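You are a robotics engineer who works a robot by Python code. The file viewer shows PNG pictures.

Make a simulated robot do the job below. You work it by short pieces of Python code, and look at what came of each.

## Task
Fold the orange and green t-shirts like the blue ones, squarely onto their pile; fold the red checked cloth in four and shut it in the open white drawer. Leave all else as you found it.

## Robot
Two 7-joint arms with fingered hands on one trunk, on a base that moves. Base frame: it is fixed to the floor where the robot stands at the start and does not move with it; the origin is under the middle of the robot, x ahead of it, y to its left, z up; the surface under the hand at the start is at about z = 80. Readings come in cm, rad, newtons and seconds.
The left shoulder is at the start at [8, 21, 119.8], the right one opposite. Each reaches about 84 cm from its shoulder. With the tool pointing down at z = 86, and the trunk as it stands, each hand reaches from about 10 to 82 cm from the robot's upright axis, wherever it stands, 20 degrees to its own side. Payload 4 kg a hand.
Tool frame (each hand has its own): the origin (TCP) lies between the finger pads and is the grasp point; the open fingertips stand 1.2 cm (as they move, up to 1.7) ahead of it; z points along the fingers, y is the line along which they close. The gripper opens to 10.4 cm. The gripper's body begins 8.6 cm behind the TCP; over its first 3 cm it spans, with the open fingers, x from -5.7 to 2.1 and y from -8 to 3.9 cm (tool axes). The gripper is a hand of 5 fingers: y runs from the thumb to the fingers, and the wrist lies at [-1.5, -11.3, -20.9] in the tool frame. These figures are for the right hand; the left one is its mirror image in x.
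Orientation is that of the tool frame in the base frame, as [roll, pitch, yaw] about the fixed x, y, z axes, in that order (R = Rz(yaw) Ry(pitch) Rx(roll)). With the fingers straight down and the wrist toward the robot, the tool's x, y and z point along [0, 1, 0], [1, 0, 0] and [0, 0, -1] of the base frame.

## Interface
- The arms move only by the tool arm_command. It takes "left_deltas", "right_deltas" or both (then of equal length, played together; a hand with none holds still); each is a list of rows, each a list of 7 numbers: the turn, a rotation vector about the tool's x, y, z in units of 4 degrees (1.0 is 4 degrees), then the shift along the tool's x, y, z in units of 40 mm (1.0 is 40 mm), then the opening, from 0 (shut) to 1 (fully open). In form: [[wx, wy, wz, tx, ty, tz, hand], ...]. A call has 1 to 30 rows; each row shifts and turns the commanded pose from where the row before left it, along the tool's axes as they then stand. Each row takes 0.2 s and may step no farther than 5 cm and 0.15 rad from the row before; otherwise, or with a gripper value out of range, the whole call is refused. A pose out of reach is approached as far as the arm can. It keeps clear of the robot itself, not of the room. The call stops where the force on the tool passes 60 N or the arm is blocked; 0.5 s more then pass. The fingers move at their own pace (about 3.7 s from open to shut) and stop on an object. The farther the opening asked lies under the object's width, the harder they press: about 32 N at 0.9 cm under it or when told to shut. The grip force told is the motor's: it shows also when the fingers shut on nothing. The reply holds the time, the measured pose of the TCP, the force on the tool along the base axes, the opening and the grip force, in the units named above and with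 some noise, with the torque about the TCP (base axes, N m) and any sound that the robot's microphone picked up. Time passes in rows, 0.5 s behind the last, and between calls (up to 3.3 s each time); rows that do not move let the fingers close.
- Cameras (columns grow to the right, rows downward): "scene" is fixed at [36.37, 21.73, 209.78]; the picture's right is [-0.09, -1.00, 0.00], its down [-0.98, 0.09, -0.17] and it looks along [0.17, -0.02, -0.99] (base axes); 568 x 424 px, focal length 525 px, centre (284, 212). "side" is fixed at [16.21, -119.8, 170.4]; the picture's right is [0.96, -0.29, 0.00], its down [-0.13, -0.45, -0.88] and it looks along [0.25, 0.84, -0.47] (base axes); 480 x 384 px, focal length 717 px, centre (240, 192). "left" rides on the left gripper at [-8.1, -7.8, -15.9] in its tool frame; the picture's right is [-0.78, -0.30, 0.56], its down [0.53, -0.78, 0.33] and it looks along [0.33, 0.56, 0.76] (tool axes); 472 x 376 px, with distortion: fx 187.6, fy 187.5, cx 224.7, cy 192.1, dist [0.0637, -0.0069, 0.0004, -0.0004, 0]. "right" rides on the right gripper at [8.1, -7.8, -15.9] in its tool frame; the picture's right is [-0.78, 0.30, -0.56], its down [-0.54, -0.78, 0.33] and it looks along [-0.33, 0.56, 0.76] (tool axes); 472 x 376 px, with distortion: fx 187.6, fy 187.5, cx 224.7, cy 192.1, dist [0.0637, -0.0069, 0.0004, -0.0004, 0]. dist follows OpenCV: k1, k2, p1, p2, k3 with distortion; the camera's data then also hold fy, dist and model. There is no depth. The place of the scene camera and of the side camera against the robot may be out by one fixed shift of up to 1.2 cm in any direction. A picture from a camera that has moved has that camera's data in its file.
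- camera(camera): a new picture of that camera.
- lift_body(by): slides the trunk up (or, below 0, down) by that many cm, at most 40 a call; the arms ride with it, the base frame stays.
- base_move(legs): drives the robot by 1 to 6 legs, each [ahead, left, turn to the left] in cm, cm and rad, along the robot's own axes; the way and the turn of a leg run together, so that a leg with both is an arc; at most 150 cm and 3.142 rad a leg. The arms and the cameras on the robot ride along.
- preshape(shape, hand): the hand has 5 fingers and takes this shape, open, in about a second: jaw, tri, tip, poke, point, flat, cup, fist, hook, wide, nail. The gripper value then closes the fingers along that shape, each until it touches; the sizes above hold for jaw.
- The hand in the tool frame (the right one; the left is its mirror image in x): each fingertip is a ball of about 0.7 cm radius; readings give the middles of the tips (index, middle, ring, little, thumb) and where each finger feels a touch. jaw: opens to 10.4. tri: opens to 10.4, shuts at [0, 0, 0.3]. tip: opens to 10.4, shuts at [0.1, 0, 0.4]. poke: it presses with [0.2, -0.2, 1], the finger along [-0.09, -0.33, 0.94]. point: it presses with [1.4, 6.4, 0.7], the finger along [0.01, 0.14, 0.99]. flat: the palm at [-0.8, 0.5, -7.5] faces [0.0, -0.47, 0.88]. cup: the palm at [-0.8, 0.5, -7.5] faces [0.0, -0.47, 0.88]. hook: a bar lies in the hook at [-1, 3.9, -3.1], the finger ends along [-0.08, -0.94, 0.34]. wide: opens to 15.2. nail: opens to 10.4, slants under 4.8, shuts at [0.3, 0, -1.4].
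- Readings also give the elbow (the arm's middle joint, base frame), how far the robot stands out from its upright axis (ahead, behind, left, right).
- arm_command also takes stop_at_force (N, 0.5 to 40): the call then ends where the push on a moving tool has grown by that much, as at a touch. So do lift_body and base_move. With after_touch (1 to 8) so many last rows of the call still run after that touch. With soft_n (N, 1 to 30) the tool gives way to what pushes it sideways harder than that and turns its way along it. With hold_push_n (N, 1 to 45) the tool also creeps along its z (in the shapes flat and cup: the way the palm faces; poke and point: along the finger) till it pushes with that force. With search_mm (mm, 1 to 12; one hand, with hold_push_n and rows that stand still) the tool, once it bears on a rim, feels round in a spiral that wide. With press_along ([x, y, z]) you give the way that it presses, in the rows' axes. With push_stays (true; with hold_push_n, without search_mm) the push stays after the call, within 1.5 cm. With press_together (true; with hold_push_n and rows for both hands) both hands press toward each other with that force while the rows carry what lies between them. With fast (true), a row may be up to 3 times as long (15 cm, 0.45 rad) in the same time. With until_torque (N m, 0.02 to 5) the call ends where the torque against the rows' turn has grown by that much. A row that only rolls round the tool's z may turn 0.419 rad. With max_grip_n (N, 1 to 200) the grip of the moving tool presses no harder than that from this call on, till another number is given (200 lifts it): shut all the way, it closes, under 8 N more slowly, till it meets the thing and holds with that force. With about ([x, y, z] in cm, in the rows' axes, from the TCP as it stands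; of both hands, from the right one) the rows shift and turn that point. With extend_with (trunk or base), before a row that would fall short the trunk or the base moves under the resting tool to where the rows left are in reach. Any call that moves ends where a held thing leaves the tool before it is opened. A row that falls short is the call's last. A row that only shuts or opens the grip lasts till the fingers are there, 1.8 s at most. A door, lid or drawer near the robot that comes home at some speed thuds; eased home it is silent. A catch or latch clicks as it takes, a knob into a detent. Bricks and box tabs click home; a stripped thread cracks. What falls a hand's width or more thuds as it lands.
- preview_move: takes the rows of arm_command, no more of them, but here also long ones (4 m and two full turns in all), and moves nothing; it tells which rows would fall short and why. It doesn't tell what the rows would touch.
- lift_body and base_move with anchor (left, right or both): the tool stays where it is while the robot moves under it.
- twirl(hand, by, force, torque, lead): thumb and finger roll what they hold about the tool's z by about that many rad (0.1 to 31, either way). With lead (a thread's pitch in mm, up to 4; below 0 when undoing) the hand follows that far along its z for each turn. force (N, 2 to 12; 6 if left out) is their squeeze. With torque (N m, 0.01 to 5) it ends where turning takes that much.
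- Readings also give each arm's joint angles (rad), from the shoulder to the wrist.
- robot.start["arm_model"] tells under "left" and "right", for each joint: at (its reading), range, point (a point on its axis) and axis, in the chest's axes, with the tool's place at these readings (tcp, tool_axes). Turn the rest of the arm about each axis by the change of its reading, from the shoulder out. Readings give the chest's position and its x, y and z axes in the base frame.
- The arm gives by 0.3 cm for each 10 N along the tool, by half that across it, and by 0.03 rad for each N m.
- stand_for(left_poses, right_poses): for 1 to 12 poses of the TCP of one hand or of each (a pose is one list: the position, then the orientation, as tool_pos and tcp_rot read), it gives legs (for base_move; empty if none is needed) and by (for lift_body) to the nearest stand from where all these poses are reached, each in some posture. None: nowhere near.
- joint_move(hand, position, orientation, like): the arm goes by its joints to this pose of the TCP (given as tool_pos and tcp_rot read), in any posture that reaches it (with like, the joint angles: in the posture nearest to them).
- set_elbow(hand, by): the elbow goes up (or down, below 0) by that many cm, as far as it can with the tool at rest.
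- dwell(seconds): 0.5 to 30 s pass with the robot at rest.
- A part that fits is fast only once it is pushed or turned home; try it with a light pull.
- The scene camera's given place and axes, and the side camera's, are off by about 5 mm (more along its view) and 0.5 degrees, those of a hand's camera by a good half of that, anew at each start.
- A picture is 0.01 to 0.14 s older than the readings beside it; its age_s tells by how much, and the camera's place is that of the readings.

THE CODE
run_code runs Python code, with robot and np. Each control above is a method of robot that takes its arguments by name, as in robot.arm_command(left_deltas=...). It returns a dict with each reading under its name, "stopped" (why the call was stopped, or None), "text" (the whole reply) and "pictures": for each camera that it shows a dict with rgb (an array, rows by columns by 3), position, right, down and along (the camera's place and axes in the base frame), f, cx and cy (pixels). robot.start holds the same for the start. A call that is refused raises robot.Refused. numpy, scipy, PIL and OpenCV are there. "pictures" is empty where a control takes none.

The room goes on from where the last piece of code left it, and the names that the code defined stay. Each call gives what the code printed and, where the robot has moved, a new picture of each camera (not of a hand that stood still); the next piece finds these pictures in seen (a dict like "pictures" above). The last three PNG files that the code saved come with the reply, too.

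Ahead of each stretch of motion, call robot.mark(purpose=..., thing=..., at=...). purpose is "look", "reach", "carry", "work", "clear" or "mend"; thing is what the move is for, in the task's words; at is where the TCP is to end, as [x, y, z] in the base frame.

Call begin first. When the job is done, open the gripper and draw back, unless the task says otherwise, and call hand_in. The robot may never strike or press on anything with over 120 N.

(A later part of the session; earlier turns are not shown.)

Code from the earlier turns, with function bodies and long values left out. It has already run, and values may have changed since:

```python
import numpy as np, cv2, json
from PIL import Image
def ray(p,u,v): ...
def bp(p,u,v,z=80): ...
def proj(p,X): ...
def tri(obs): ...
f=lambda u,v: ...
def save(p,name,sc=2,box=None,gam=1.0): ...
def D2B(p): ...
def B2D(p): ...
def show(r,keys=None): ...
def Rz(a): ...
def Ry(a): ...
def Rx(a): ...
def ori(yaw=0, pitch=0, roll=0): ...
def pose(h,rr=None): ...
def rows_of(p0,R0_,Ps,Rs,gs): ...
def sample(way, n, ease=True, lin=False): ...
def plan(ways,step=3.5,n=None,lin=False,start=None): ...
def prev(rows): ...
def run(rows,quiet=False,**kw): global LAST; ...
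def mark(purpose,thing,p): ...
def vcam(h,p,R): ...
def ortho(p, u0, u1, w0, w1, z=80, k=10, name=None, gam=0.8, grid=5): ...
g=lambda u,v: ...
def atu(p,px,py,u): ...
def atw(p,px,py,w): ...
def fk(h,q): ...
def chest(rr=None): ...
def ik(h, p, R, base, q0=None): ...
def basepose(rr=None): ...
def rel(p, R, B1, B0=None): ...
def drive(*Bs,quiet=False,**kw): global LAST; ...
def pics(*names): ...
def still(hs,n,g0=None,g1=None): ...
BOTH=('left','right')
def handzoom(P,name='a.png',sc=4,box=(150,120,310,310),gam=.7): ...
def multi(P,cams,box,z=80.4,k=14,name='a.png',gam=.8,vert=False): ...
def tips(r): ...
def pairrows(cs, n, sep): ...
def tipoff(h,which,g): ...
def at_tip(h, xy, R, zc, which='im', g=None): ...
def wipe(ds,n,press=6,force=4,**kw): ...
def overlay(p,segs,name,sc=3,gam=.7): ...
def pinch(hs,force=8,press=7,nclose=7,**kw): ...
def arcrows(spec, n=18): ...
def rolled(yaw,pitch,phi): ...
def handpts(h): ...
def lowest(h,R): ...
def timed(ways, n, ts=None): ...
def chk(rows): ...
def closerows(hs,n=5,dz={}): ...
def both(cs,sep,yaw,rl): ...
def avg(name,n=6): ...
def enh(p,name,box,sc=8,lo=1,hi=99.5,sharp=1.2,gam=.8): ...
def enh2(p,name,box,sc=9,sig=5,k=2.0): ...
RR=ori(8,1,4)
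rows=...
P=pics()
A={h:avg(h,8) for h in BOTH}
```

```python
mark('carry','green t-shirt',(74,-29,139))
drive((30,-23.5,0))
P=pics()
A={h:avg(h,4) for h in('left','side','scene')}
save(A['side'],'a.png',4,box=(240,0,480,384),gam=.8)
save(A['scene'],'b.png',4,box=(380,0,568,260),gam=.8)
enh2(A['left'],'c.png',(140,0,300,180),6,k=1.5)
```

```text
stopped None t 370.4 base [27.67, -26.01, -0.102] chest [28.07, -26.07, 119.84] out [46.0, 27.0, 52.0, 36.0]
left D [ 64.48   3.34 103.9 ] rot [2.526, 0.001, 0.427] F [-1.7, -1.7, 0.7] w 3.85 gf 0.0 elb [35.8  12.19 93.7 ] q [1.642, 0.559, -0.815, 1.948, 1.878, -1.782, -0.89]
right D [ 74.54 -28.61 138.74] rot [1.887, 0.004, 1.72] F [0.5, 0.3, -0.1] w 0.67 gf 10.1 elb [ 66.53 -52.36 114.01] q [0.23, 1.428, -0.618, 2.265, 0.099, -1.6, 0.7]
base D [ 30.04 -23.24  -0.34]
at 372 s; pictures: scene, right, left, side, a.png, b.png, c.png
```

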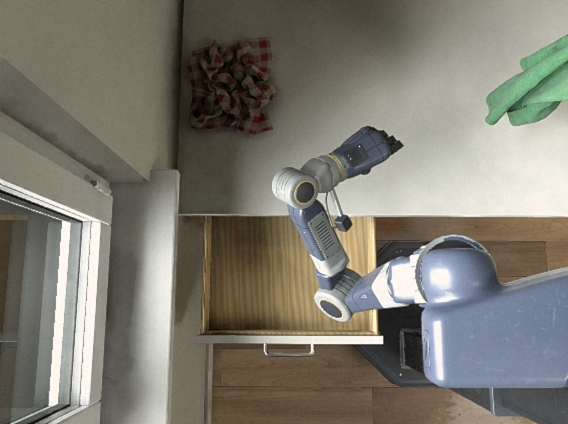

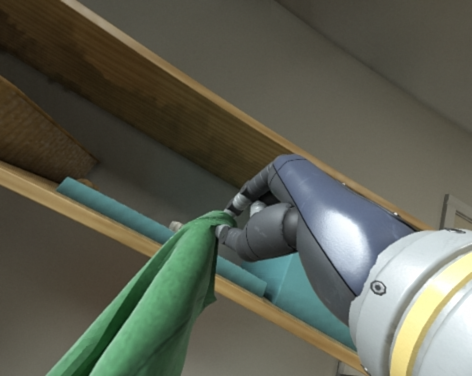

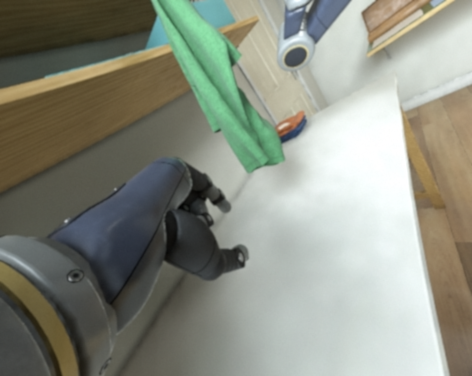

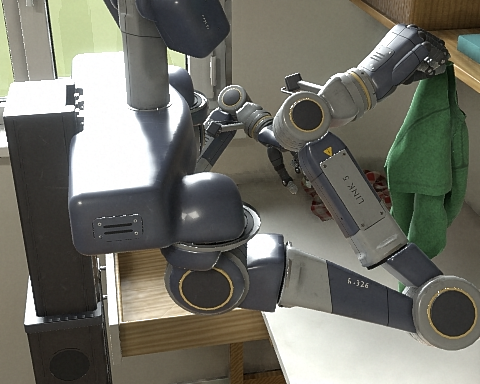

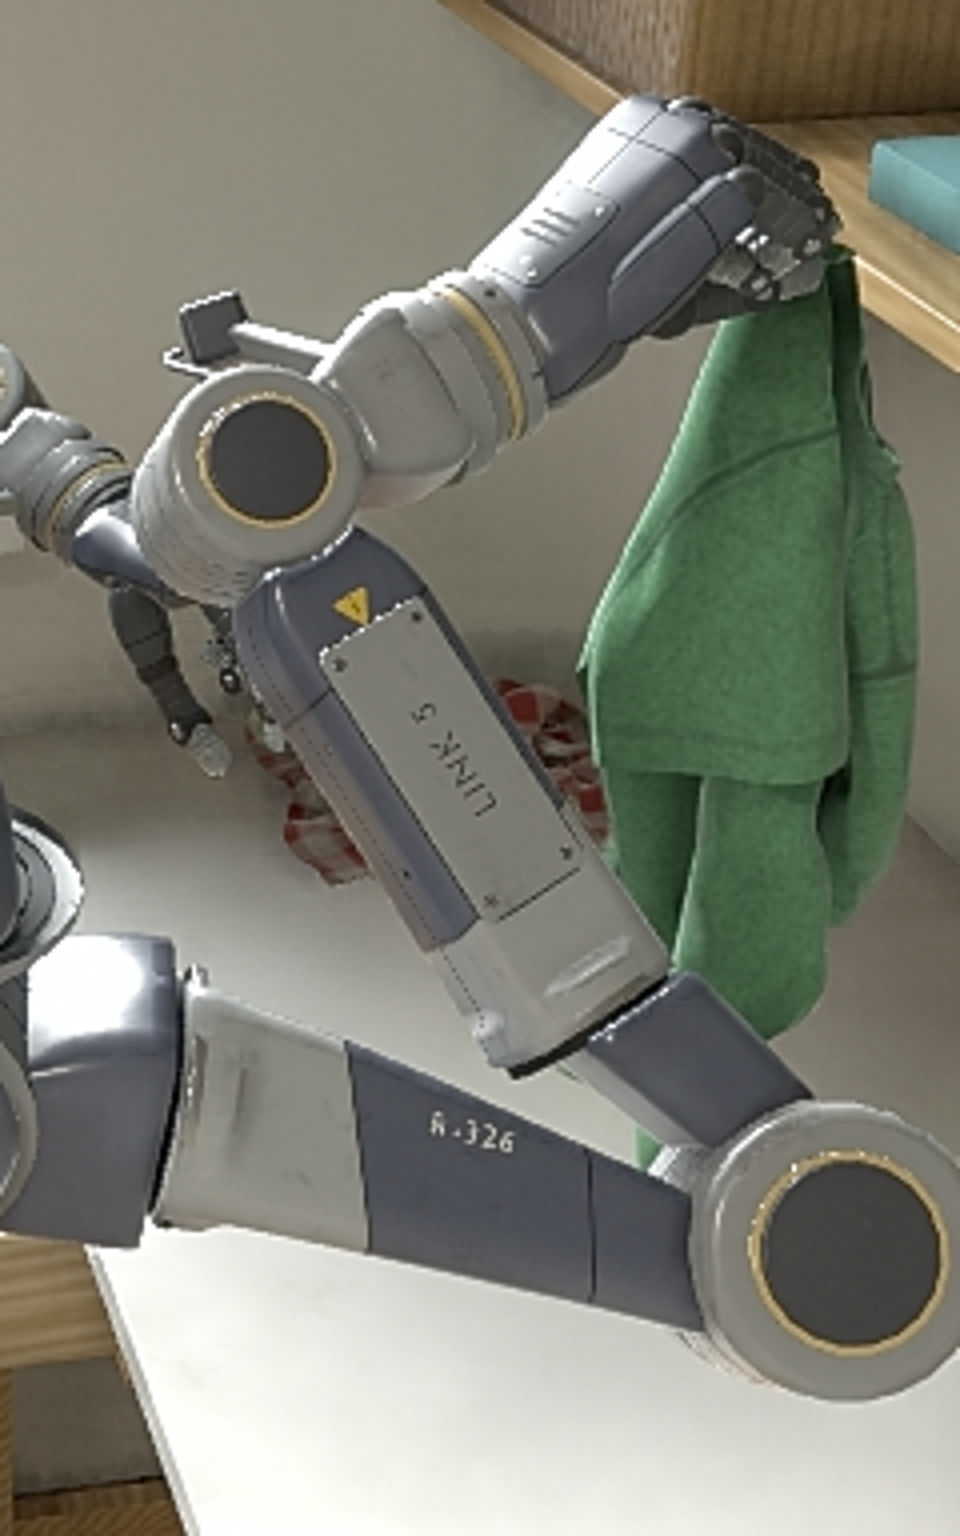

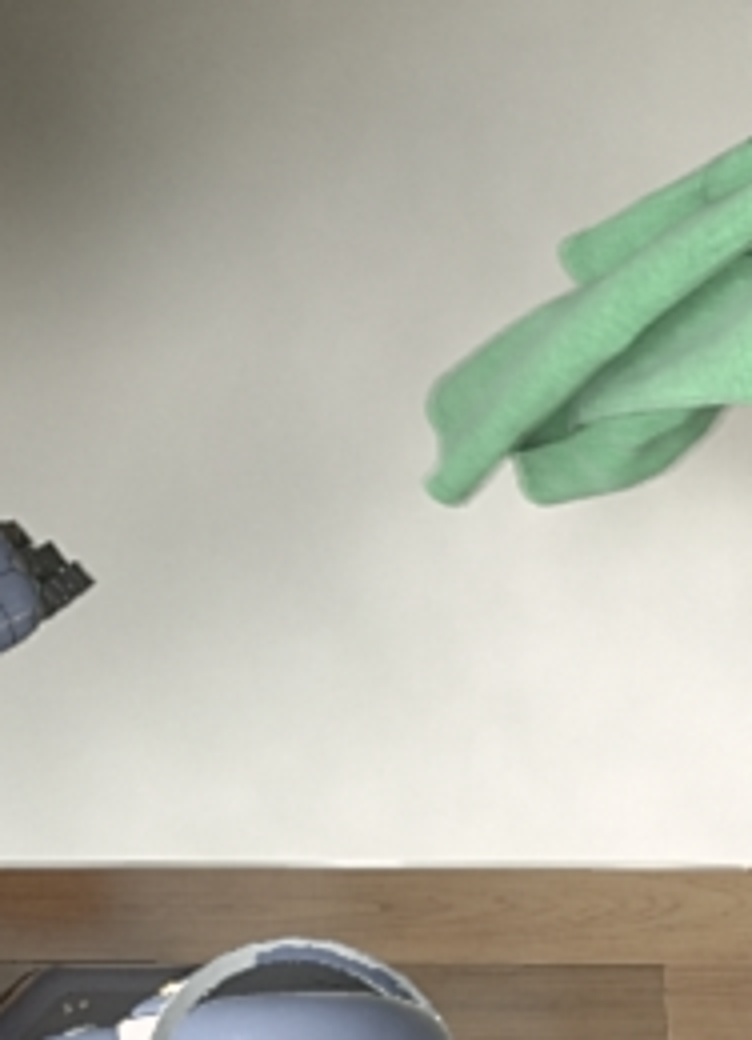

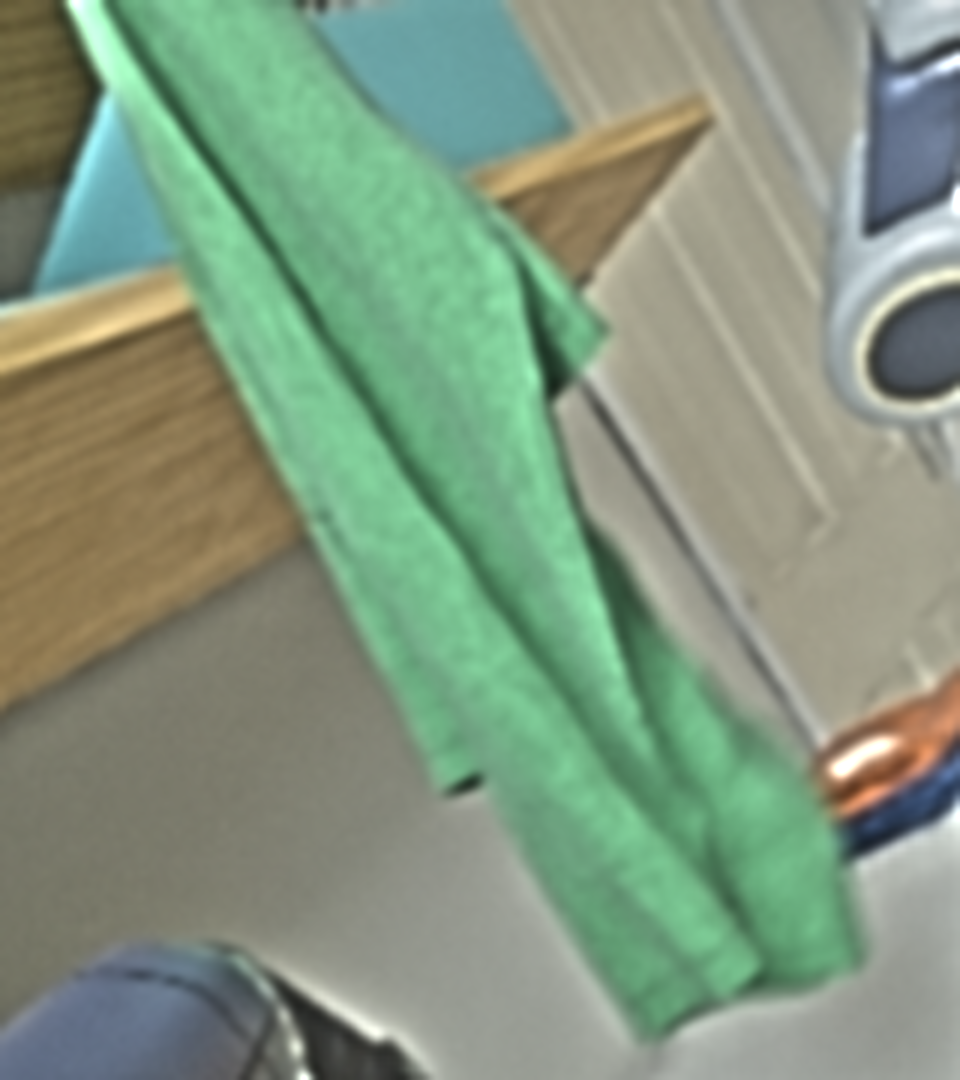

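```python
mark('carry','green t-shirt',(77,1,84.5))
rows=timed({'left':[((63.5,7,104),ori(-60,30,0)),((62.5,13,104),ori(-60,24,0)),((62,18,104),ori(-60,20,0)),((62,20,104),ori(-60,18,0))],
            'right':[((76,-37,125),ori(10,58,0)),((77,-29,112),ori(12,42,0)),((77,-14,97),ori(20,24,0)),((77,1,84.5),ori(30,8,-8))]},26,ts=[.24,.47,.74,1])
chk(rows);prev(rows);run(rows)
P=pics()
save(P['side'],'c.png',4,box=(240,180,480,384),gam=.8)
multi(P,['scene','right','left'],(58,98,-48,8),z=81.5,k=11,name='a.png')
handzoom(P,'b.png',2,box=(0,0,472,376))
```

```text
left 26 max rot 0.018212131325158257 max step 1.168412279630976
right 26 max rot 0.05196511061124094 max step 3.293598525150075
every row is in reach
left fingertips at the last pose, as now bent (base frame): [[64.7, 11.5, 104.5], [63.7, 15.9, 108.4], [64.9, 17.1, 109.1], [65.8, 17.8, 109.7], [62.6, 16.1, 102.9]]
right fingertips at the last pose, as now bent (base frame): [[77.6, -6.0, 84.4], [75.9, -6.9, 90.4], [76.2, -8.4, 91.2], [76.6, -9.5, 92.0], [76.2, -6.7, 84.3]]
stopped None t 378.6 base [27.67, -26.0, -0.102] chest [28.08, -25.97, 119.81] out [50.0, 27.0, 65.0, 30.0]
left D [ 61.99  19.91 104.01] rot [2.824, -0.003, 0.423] F [-2.0, 0.4, 0.0] w 3.85 gf 0.1 elb [ 34.99  21.65 102.1 ] q [1.653, 0.99, -0.747, 1.503, 1.881, -2.014, -1.119]
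right D [77.15  0.99 84.55] rot [2.999, 0.135, 1.981] F [-0.6, 0.5, 0.2] w 0.66 gf 9.6 elb [ 59.09 -34.6  100.5 ] q [-0.515, 0.908, -1.026, 1.065, 0.049, -1.208, 0.908]
at 379 s; pictures: scene, right, left, side, c.png, a.png, b.png
```

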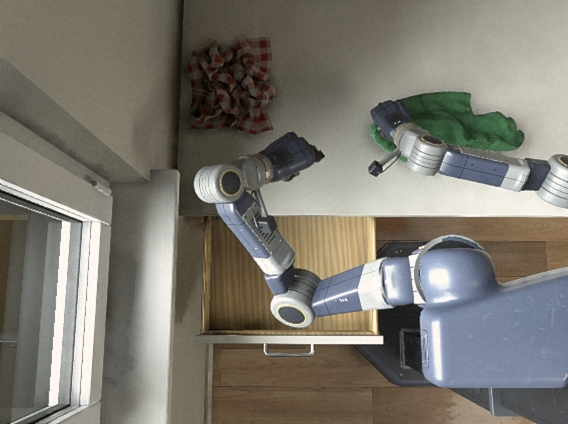

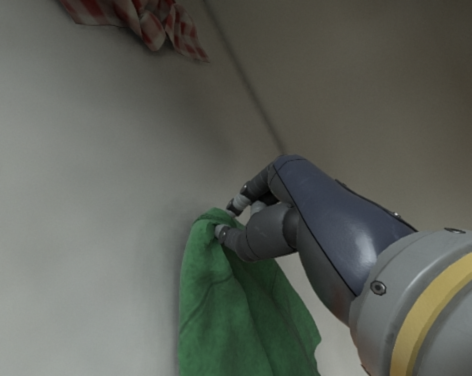

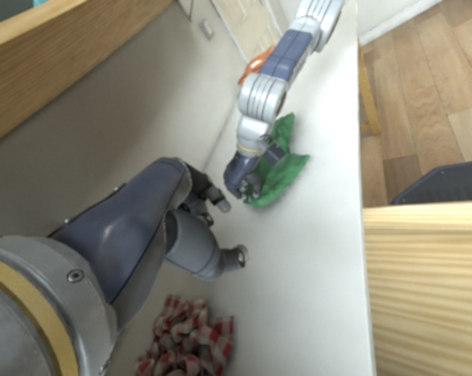

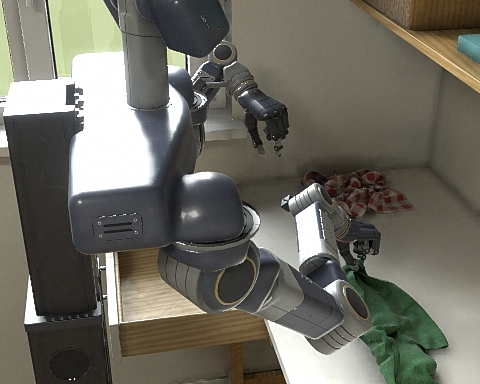

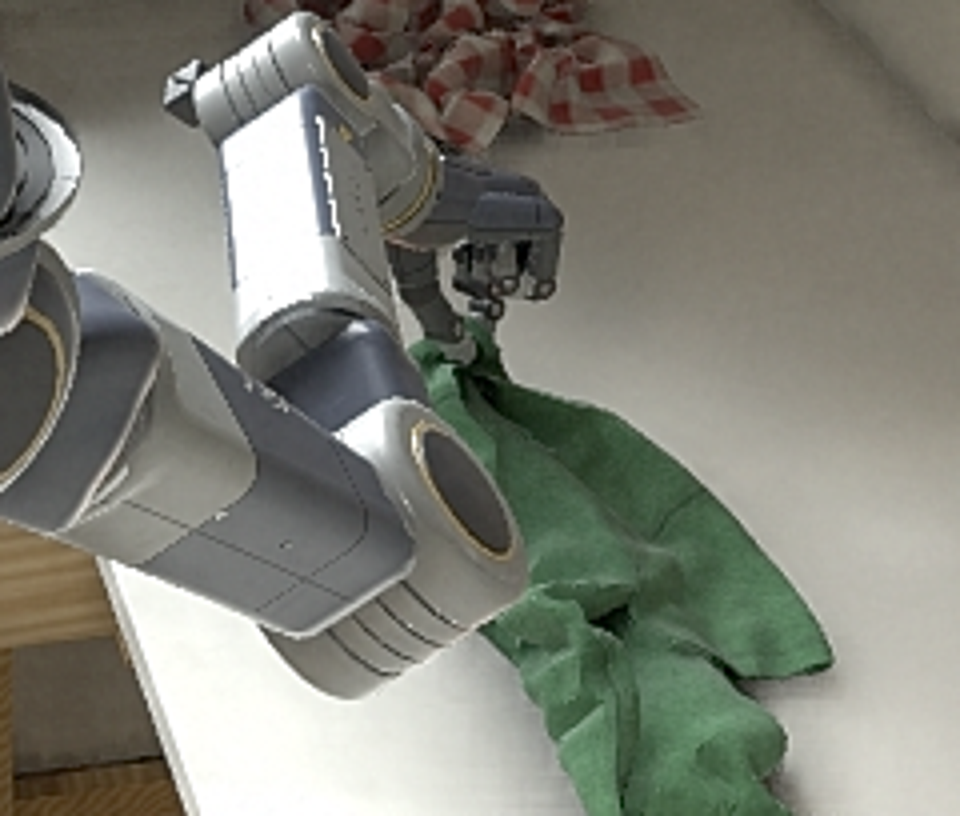

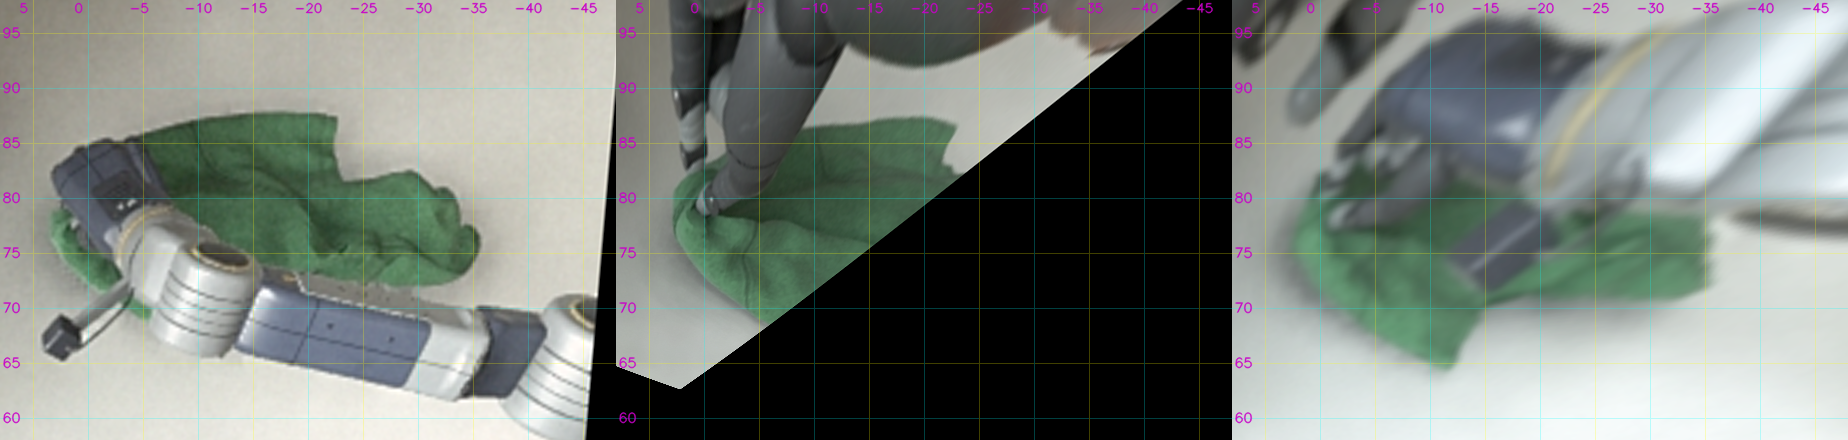

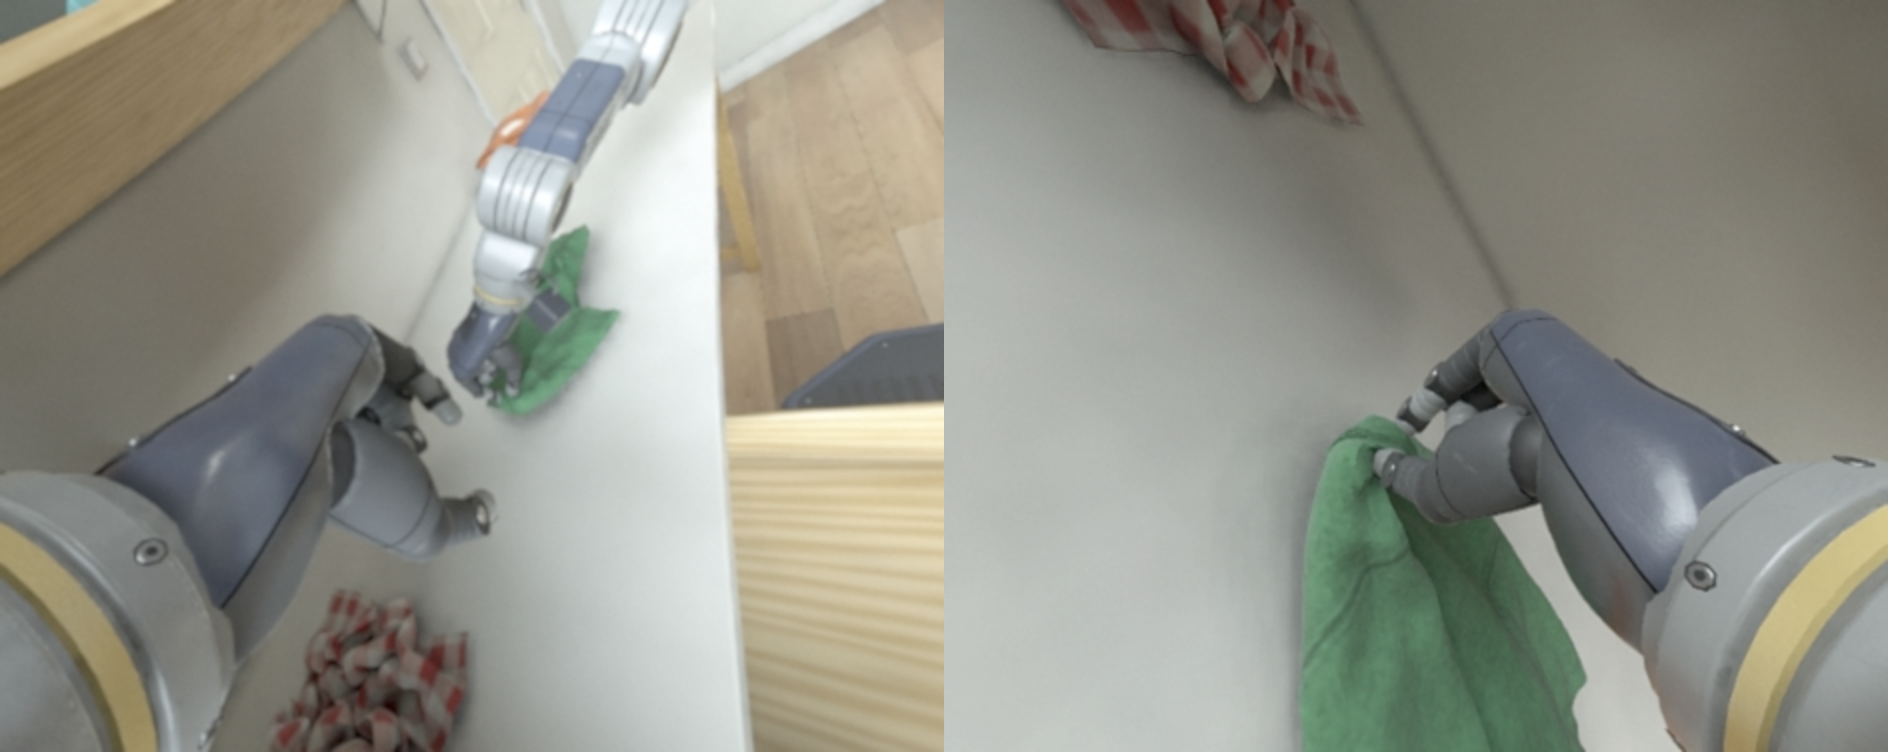

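```python
mark('clear','green t-shirt',(87,-33,95))
rows=timed({'right':[((77.2,1,83.6),ori(30,6,-6),.1),((77.4,1,83.8),ori(30,5,-5),.28),((79,-2,91),ori(26,4,0),.33),((84,-20,95),ori(15,2,5),.33),((88,-35,94),ori(8,2,10),.33)],
            'left':[((62,20,104),ori(-58,18,0)),((62,19.5,103.5),ori(-54,17,0)),((63,18,102),ori(-45,14,0)),((67,6,98),ori(-22,7,-4)),((72,-8,93),ori(0,2,-8),.3)]},24,ts=[.13,.3,.47,.75,1])
chk(rows);prev(rows);run(rows)
P=pics()
save(P['side'],'c.png',4,box=(280,220,480,384),gam=.8)
multi(P,['scene','right','left'],(58,98,-42,8),z=82,k=13,name='a.png',gam=.65)
handzoom(P,'b.png',2,box=(0,0,472,376))
```

```text
right 24 max rot 0.03253874311343822 max step 3.4832285507836813
left 24 max rot 0.06859318468644038 max step 2.9483540944316218
every row is in reach
left fingertips at the last pose, as now bent (base frame): [[73.6, -15.1, 92.6], [70.6, -13.2, 97.5], [70.5, -11.5, 98.0], [70.5, -10.3, 98.6], [68.4, -14.6, 92.6]]
right fingertips at the last pose, as now bent (base frame): [[84.9, -43.1, 93.9], [83.7, -45.2, 99.7], [83.6, -46.9, 100.1], [83.6, -48.1, 100.5], [83.3, -43.1, 93.9]]
stopped None t 384.6 base [27.67, -26.0, -0.102] chest [28.1, -26.2, 119.8] out [62.0, 27.0, 40.0, 36.0]
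left D [72.16 -7.93 92.91] rot [3.11, 0.14, 1.474] F [-0.6, -1.3, 0.3] w 3.17 gf 0.1 elb [42.44 10.01 92.8 ] q [1.098, 0.463, -1.325, 2.236, 0.323, -1.616, 0.553]
right D [ 87.88 -34.96  94.15] rot [3.103, -0.173, 1.616] F [0.4, 0.9, -0.6] w 3.23 gf 0.0 elb [ 54.96 -53.28  96.5 ] q [0.414, 0.731, -0.7, 1.613, 0.468, -1.442, 0.36]
at 385 s; pictures: scene, right, left, side, c.png, a.png, b.png
```

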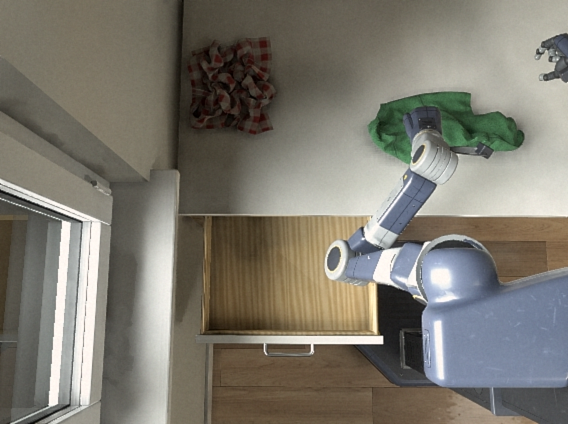

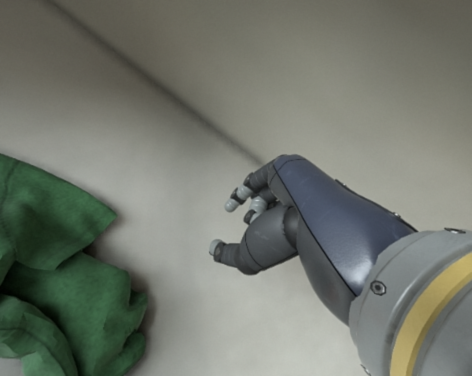

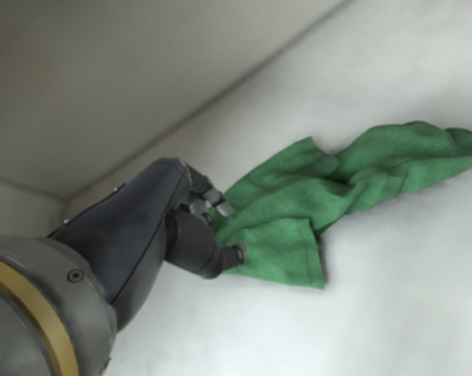

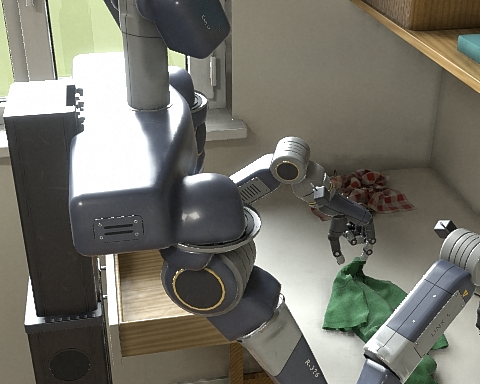

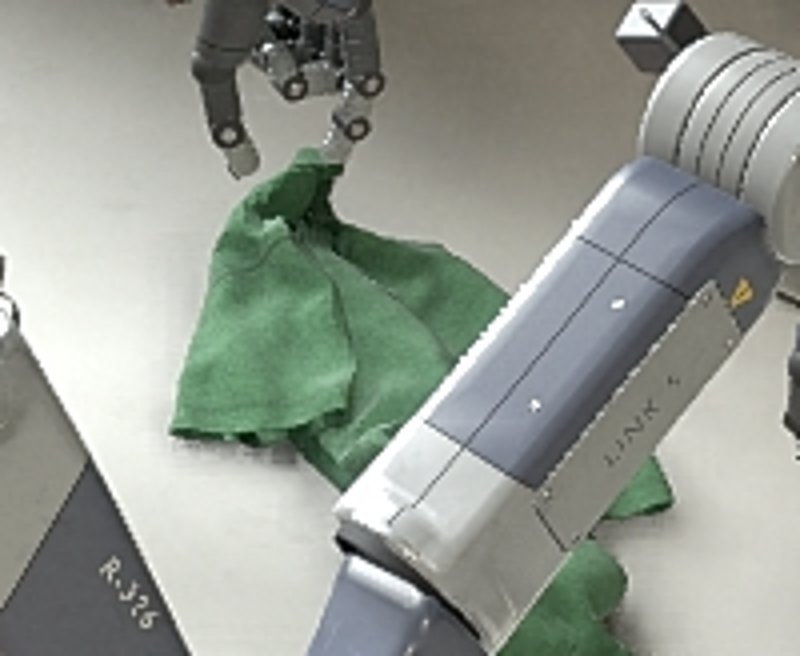

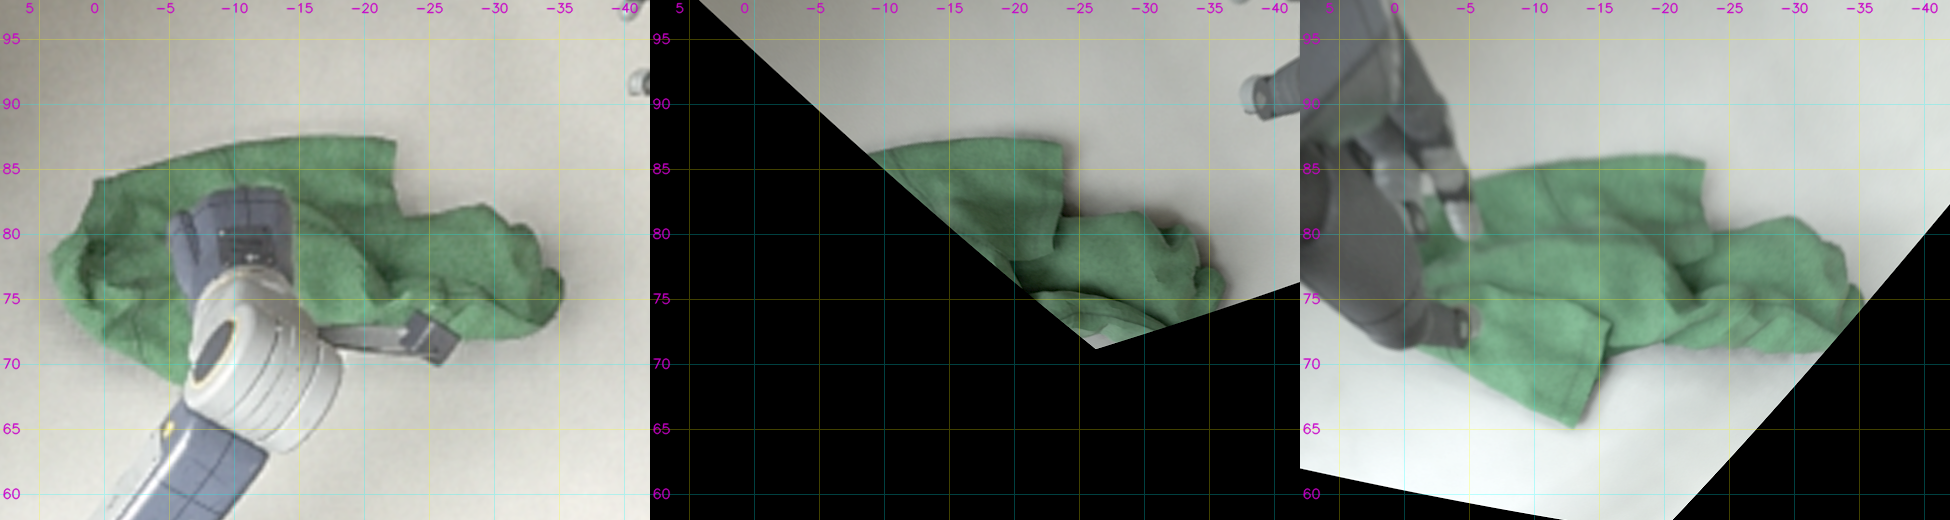

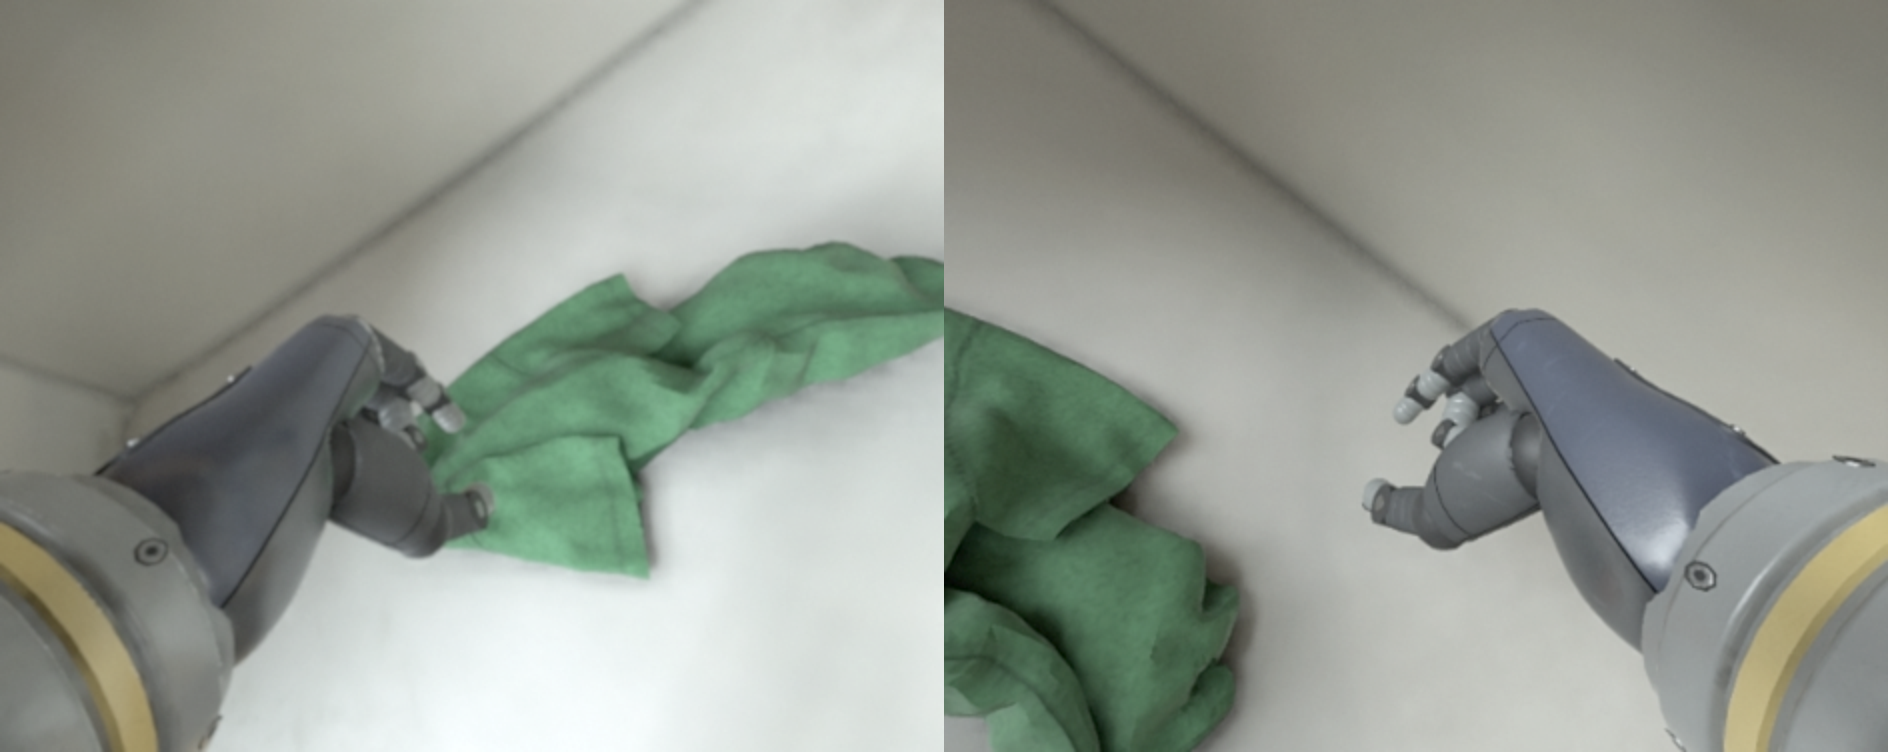

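```python
A={h:avg(h,6) for h in('left','side','right')}
enh2(A['left'],'a.png',(240,180,360,300),9,k=1.2)
enh2(A['side'],'b.png',(315,265,405,350),12,k=.6)
for nm,l_,s_ in(('T',(308.5,218.5),(367,323)),('U',(324,288.5),(322.5,328))):
    X,e=tri([(A['left'],*l_),(A['side'],*s_)]);print(nm,B2D(X),e)
X,e=tri([(A['left'],311,137),(A['right'],117,214.5)]);print('farT',B2D(X),e)
X,e=tri([(A['left'],311,137),(A['side'],448,346)]);print('farT',B2D(X),e)
```

```text
T [ 72.37 -15.73  83.79] [array([0.2, 0.6]), array([ 0.4, -0.1])]
U [ 64.75 -12.95  81.53] [array([0.7, 2.9]), array([1.5, 0.1])]
farT [ 87.   -23.51  80.4 ] [array([-2.6, -0.8]), array([-0. ,  3.1])]
farT [ 85.44 -23.17  82.08] [array([-0.6, -0.8]), array([-0.7,  0.6])]
at 385 s; pictures: a.png, b.png
```

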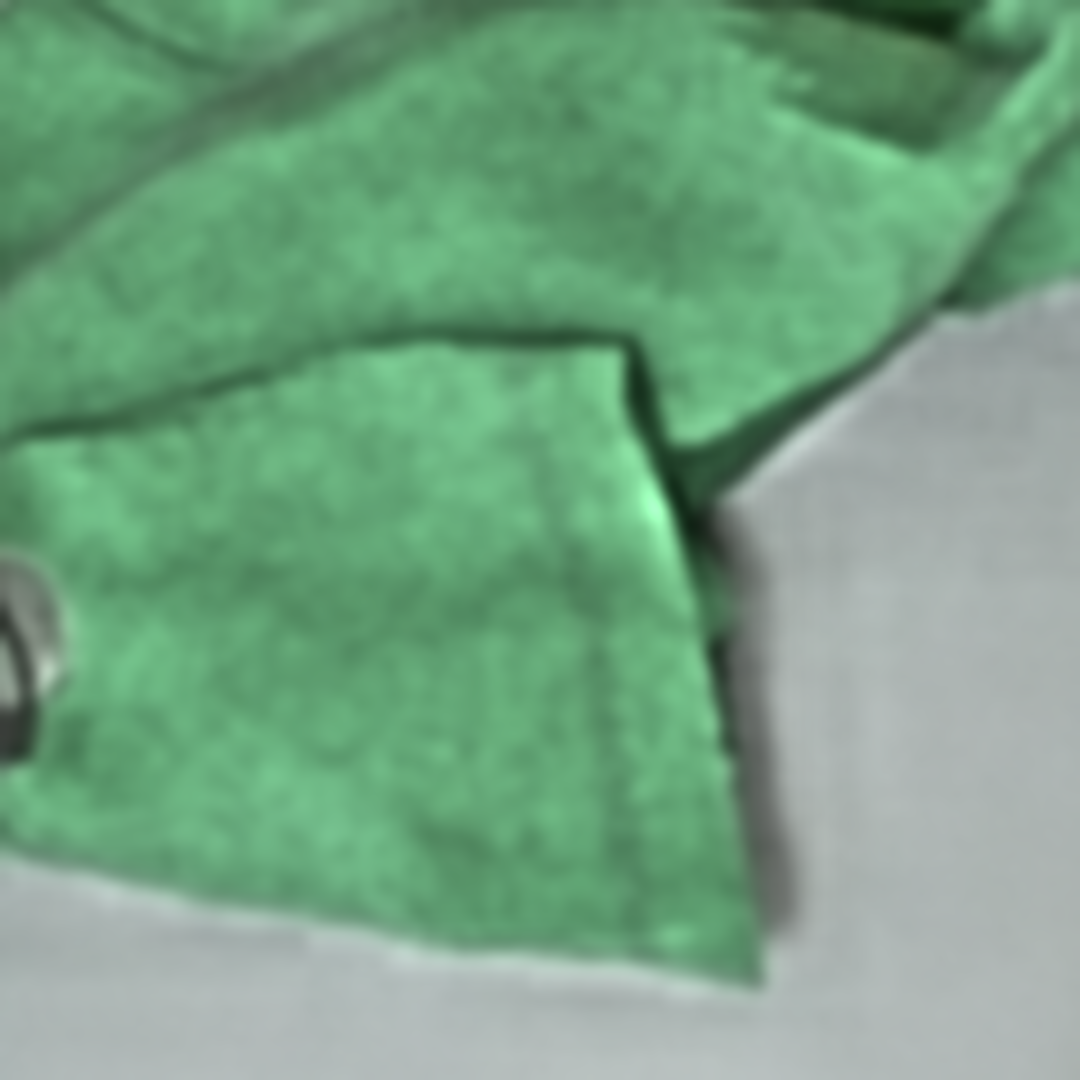

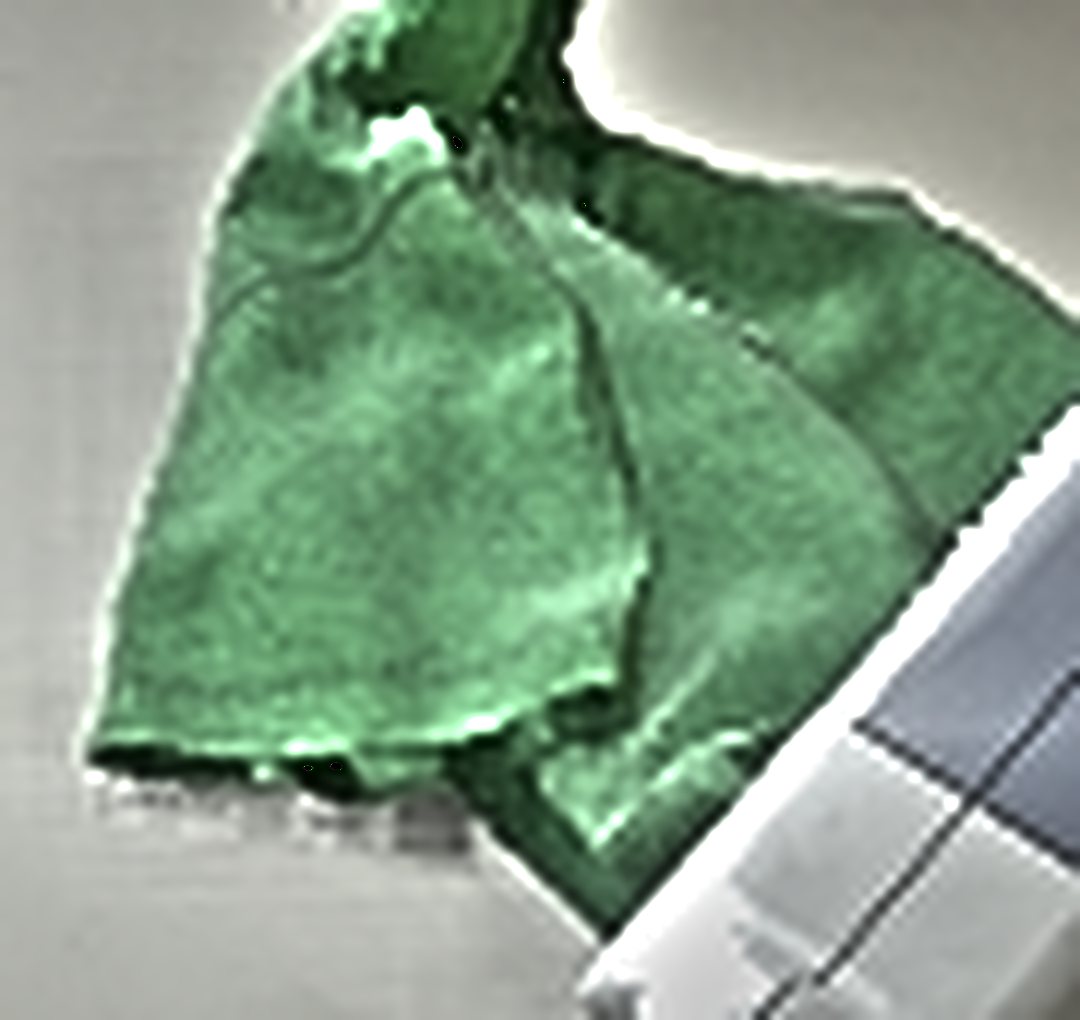

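```python
mark('reach','green t-shirt',(68,-12.6,81.5))
RL=ori(8,2,-4)
rows=timed({'left':[((68.6,-12,86),RL,.08),((68,-12.6,82.4),RL,.02)]},8,ts=[.65,1]);chk(rows);run(rows,quiet=True)
mark('work','green t-shirt',(62.3,-9.6,81.5))
rr=wipe({'left':(-5.7,3.0)},6,press=5,force=5)
rows=timed({'left':[((63,-9.9,84),RL,.1),((65.5,-11.3,85.5),RL,.32)]},6);run(rows)
P=pics()
save(P['side'],'c.png',5,box=(280,240,480,384),gam=.8)
multi(P,['left','scene'],(55,92,-28,8),z=81,k=20,name='a.png',gam=.65)
```

```text
left 8 max rot 0.034101442557005986 max step 2.170104710201983
stopped None t 389.4 base [27.67, -26.0, -0.102] chest [28.03, -26.21, 119.84] out [62.0, 27.0, 49.0, 36.0]
left D [62.41 -9.74 81.34] rot [3.101, 0.068, 1.612] F [0.8, -2.4, 7.7] w 0.0 gf 0.1 elb [36.71 18.3  98.1 ] q [1.593, 0.709, -2.541, 2.246, -0.26, -1.351, 1.309]
right D [ 87.86 -34.98  94.15] rot [3.103, -0.173, 1.616] F [0.0, 0.8, -0.1] w 3.23 gf 0.1 elb [ 54.95 -53.18  96.5 ] q [0.412, 0.731, -0.7, 1.609, 0.468, -1.438, 0.358]
stopped None t 391.2 base [27.67, -26.0, -0.102] chest [28.08, -26.2, 119.84] out [62.0, 27.0, 46.0, 36.0]
left D [ 65.45 -11.26  85.12] rot [3.114, 0.072, 1.614] F [0.3, -0.3, -0.6] w 3.19 gf 0.0 elb [39.75 14.98 95.4 ] q [1.395, 0.579, -2.211, 2.265, -0.12, -1.52, 1.143]
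right D [ 87.88 -34.97  94.16] rot [3.103, -0.173, 1.616] F [0.2, 0.1, -0.9] w 3.23 gf 0.1 elb [ 54.96 -53.28  96.5 ] q [0.414, 0.731, -0.7, 1.611, 0.466, -1.44, 0.358]
at 391 s; pictures: scene, left, side, c.png, a.png
```

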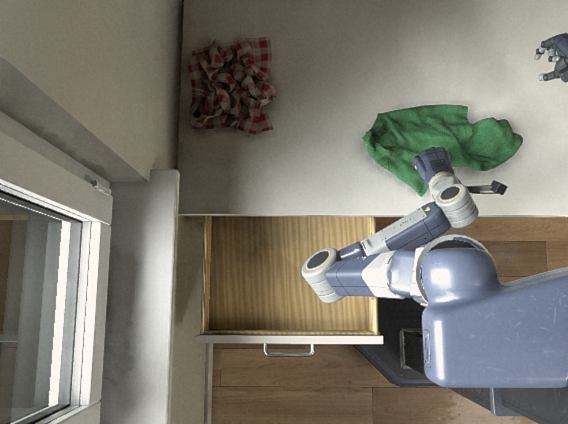

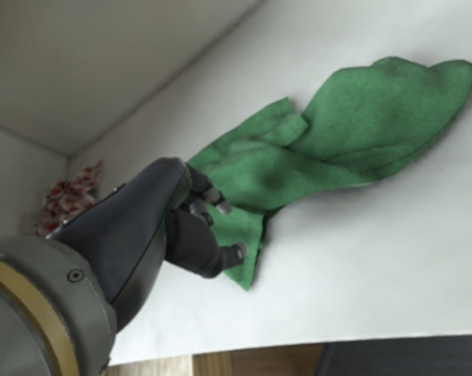

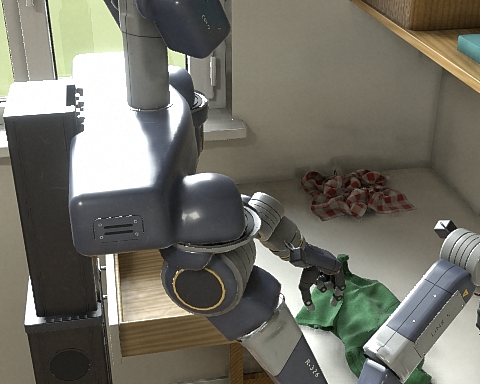

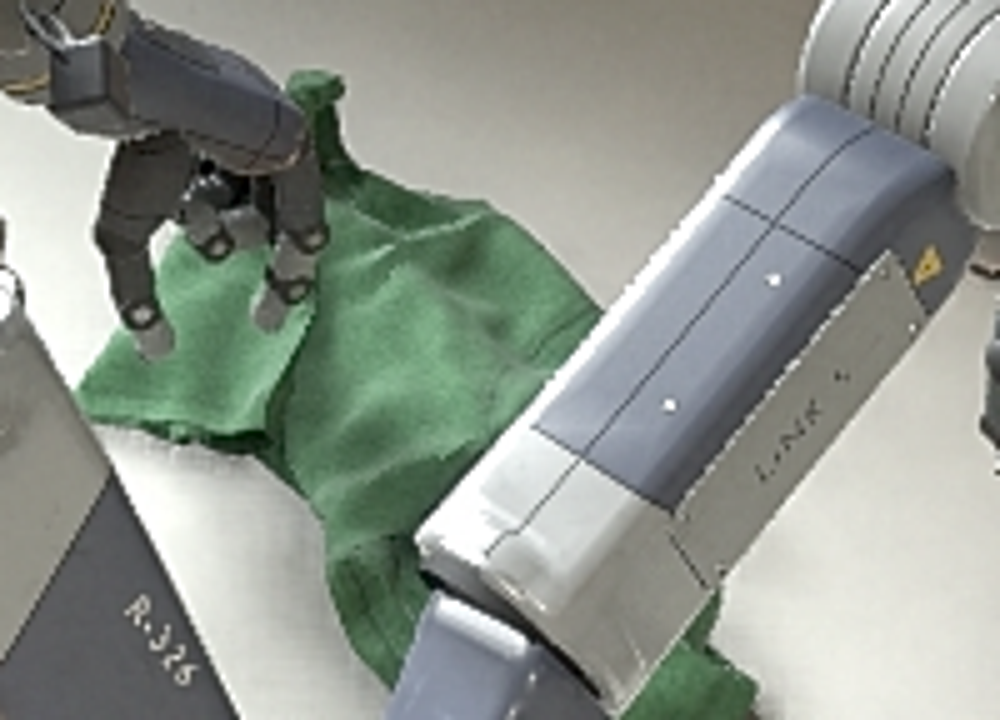

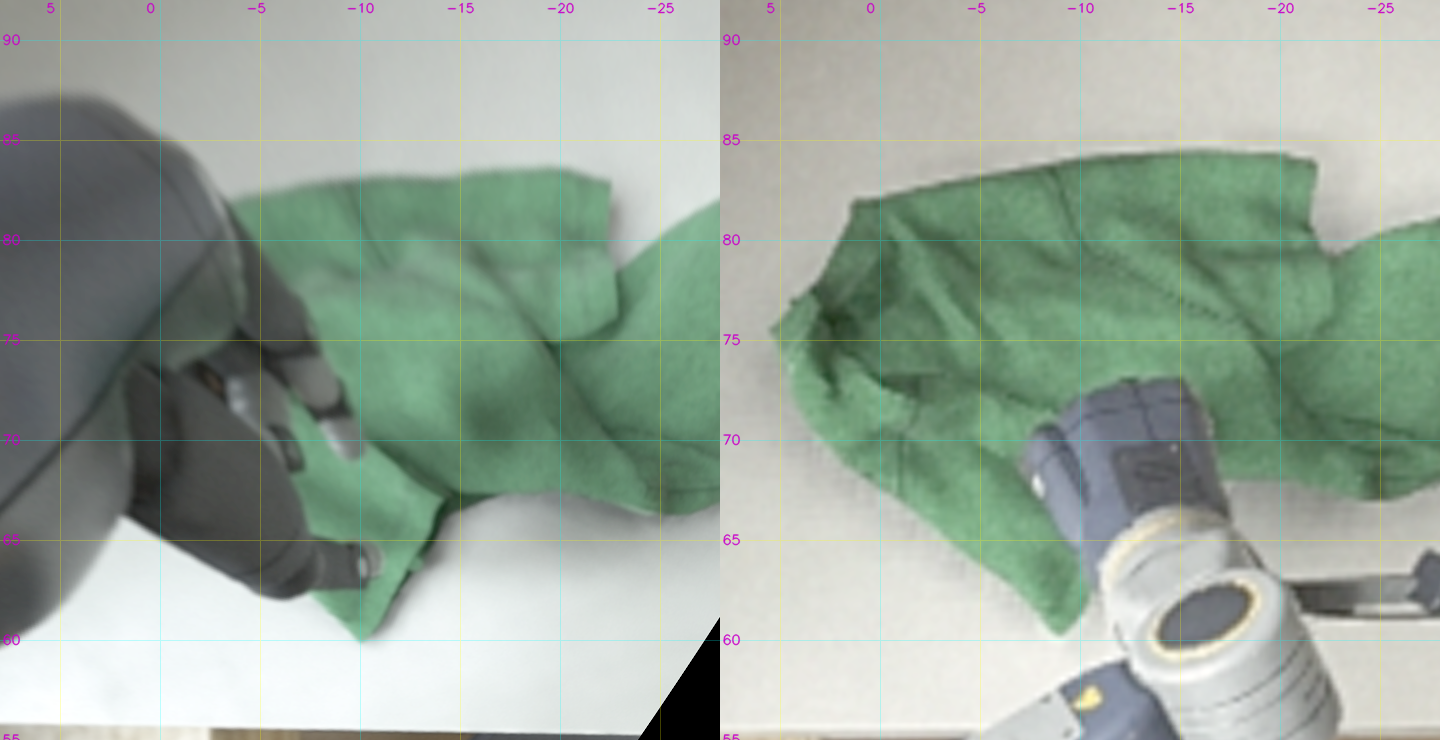

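```python
mark('reach','green t-shirt',(82.7,-21,81.5))
RL=ori(-10,3,-3);RR=ori(5,1,12)
rows=timed({'left':[((65.1,-11.6,84.5),ori(-4,3,-3),.27),((64.7,-11.9,83.6),RL,.25)],'right':[((84,-24,87.5),RR,.3),((82.8,-21.2,83.8),RR,.3)]},9,ts=[.65,1]);chk(rows);prev(rows);run(rows)
P=pics()
ortho(P['left'],57,75,-21,-3,z=81.3,k=40,name='a.png',gam=.7,grid=2);ortho(P['right'],74,92,-30,-12,z=81,k=40,name='b.png',gam=.6,grid=2)
Image.fromarray(np.hstack([np.asarray(Image.open(n)) for n in('a.png','b.png')])).save('a.png')
handzoom(P,'b.png',4,box=(130,120,340,310))
```

```text
left 9 max rot 0.0408796053172251 max step 0.4107904486049098
right 9 max rot 0.011981311231720908 max step 2.998500868353964
every row is in reach
left fingertips at the last pose, as now bent (base frame): [[65.6, -18.7, 83.3], [62.9, -16.8, 88.2], [63.1, -15.1, 88.9], [63.2, -14.0, 89.6], [61.0, -17.4, 83.2]]
right fingertips at the last pose, as now bent (base frame): [[82.8, -29.0, 83.4], [79.9, -30.8, 88.2], [79.6, -32.7, 88.6], [79.4, -33.9, 89.1], [77.9, -29.0, 83.4]]
stopped None t 393.5 base [27.67, -26.0, -0.102] chest [28.07, -26.14, 119.88] out [57.0, 27.0, 50.0, 31.0]
left D [ 64.65 -11.79  83.6 ] rot [3.089, 0.054, 1.297] F [0.1, 0.2, 0.1] w 2.45 gf 0.0 elb [40.08 19.83 99.8 ] q [1.428, 0.792, -2.293, 2.257, 0.016, -1.203, 1.021]
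right D [ 82.76 -21.21  83.74] rot [3.124, -0.208, 1.567] F [0.6, 0.5, -0.7] w 3.13 gf 0.1 elb [ 51.54 -47.98  93.2 ] q [0.15, 0.52, -0.857, 1.534, 0.131, -1.229, 0.744]
at 394 s; pictures: scene, right, left, side, a.png, b.png
```

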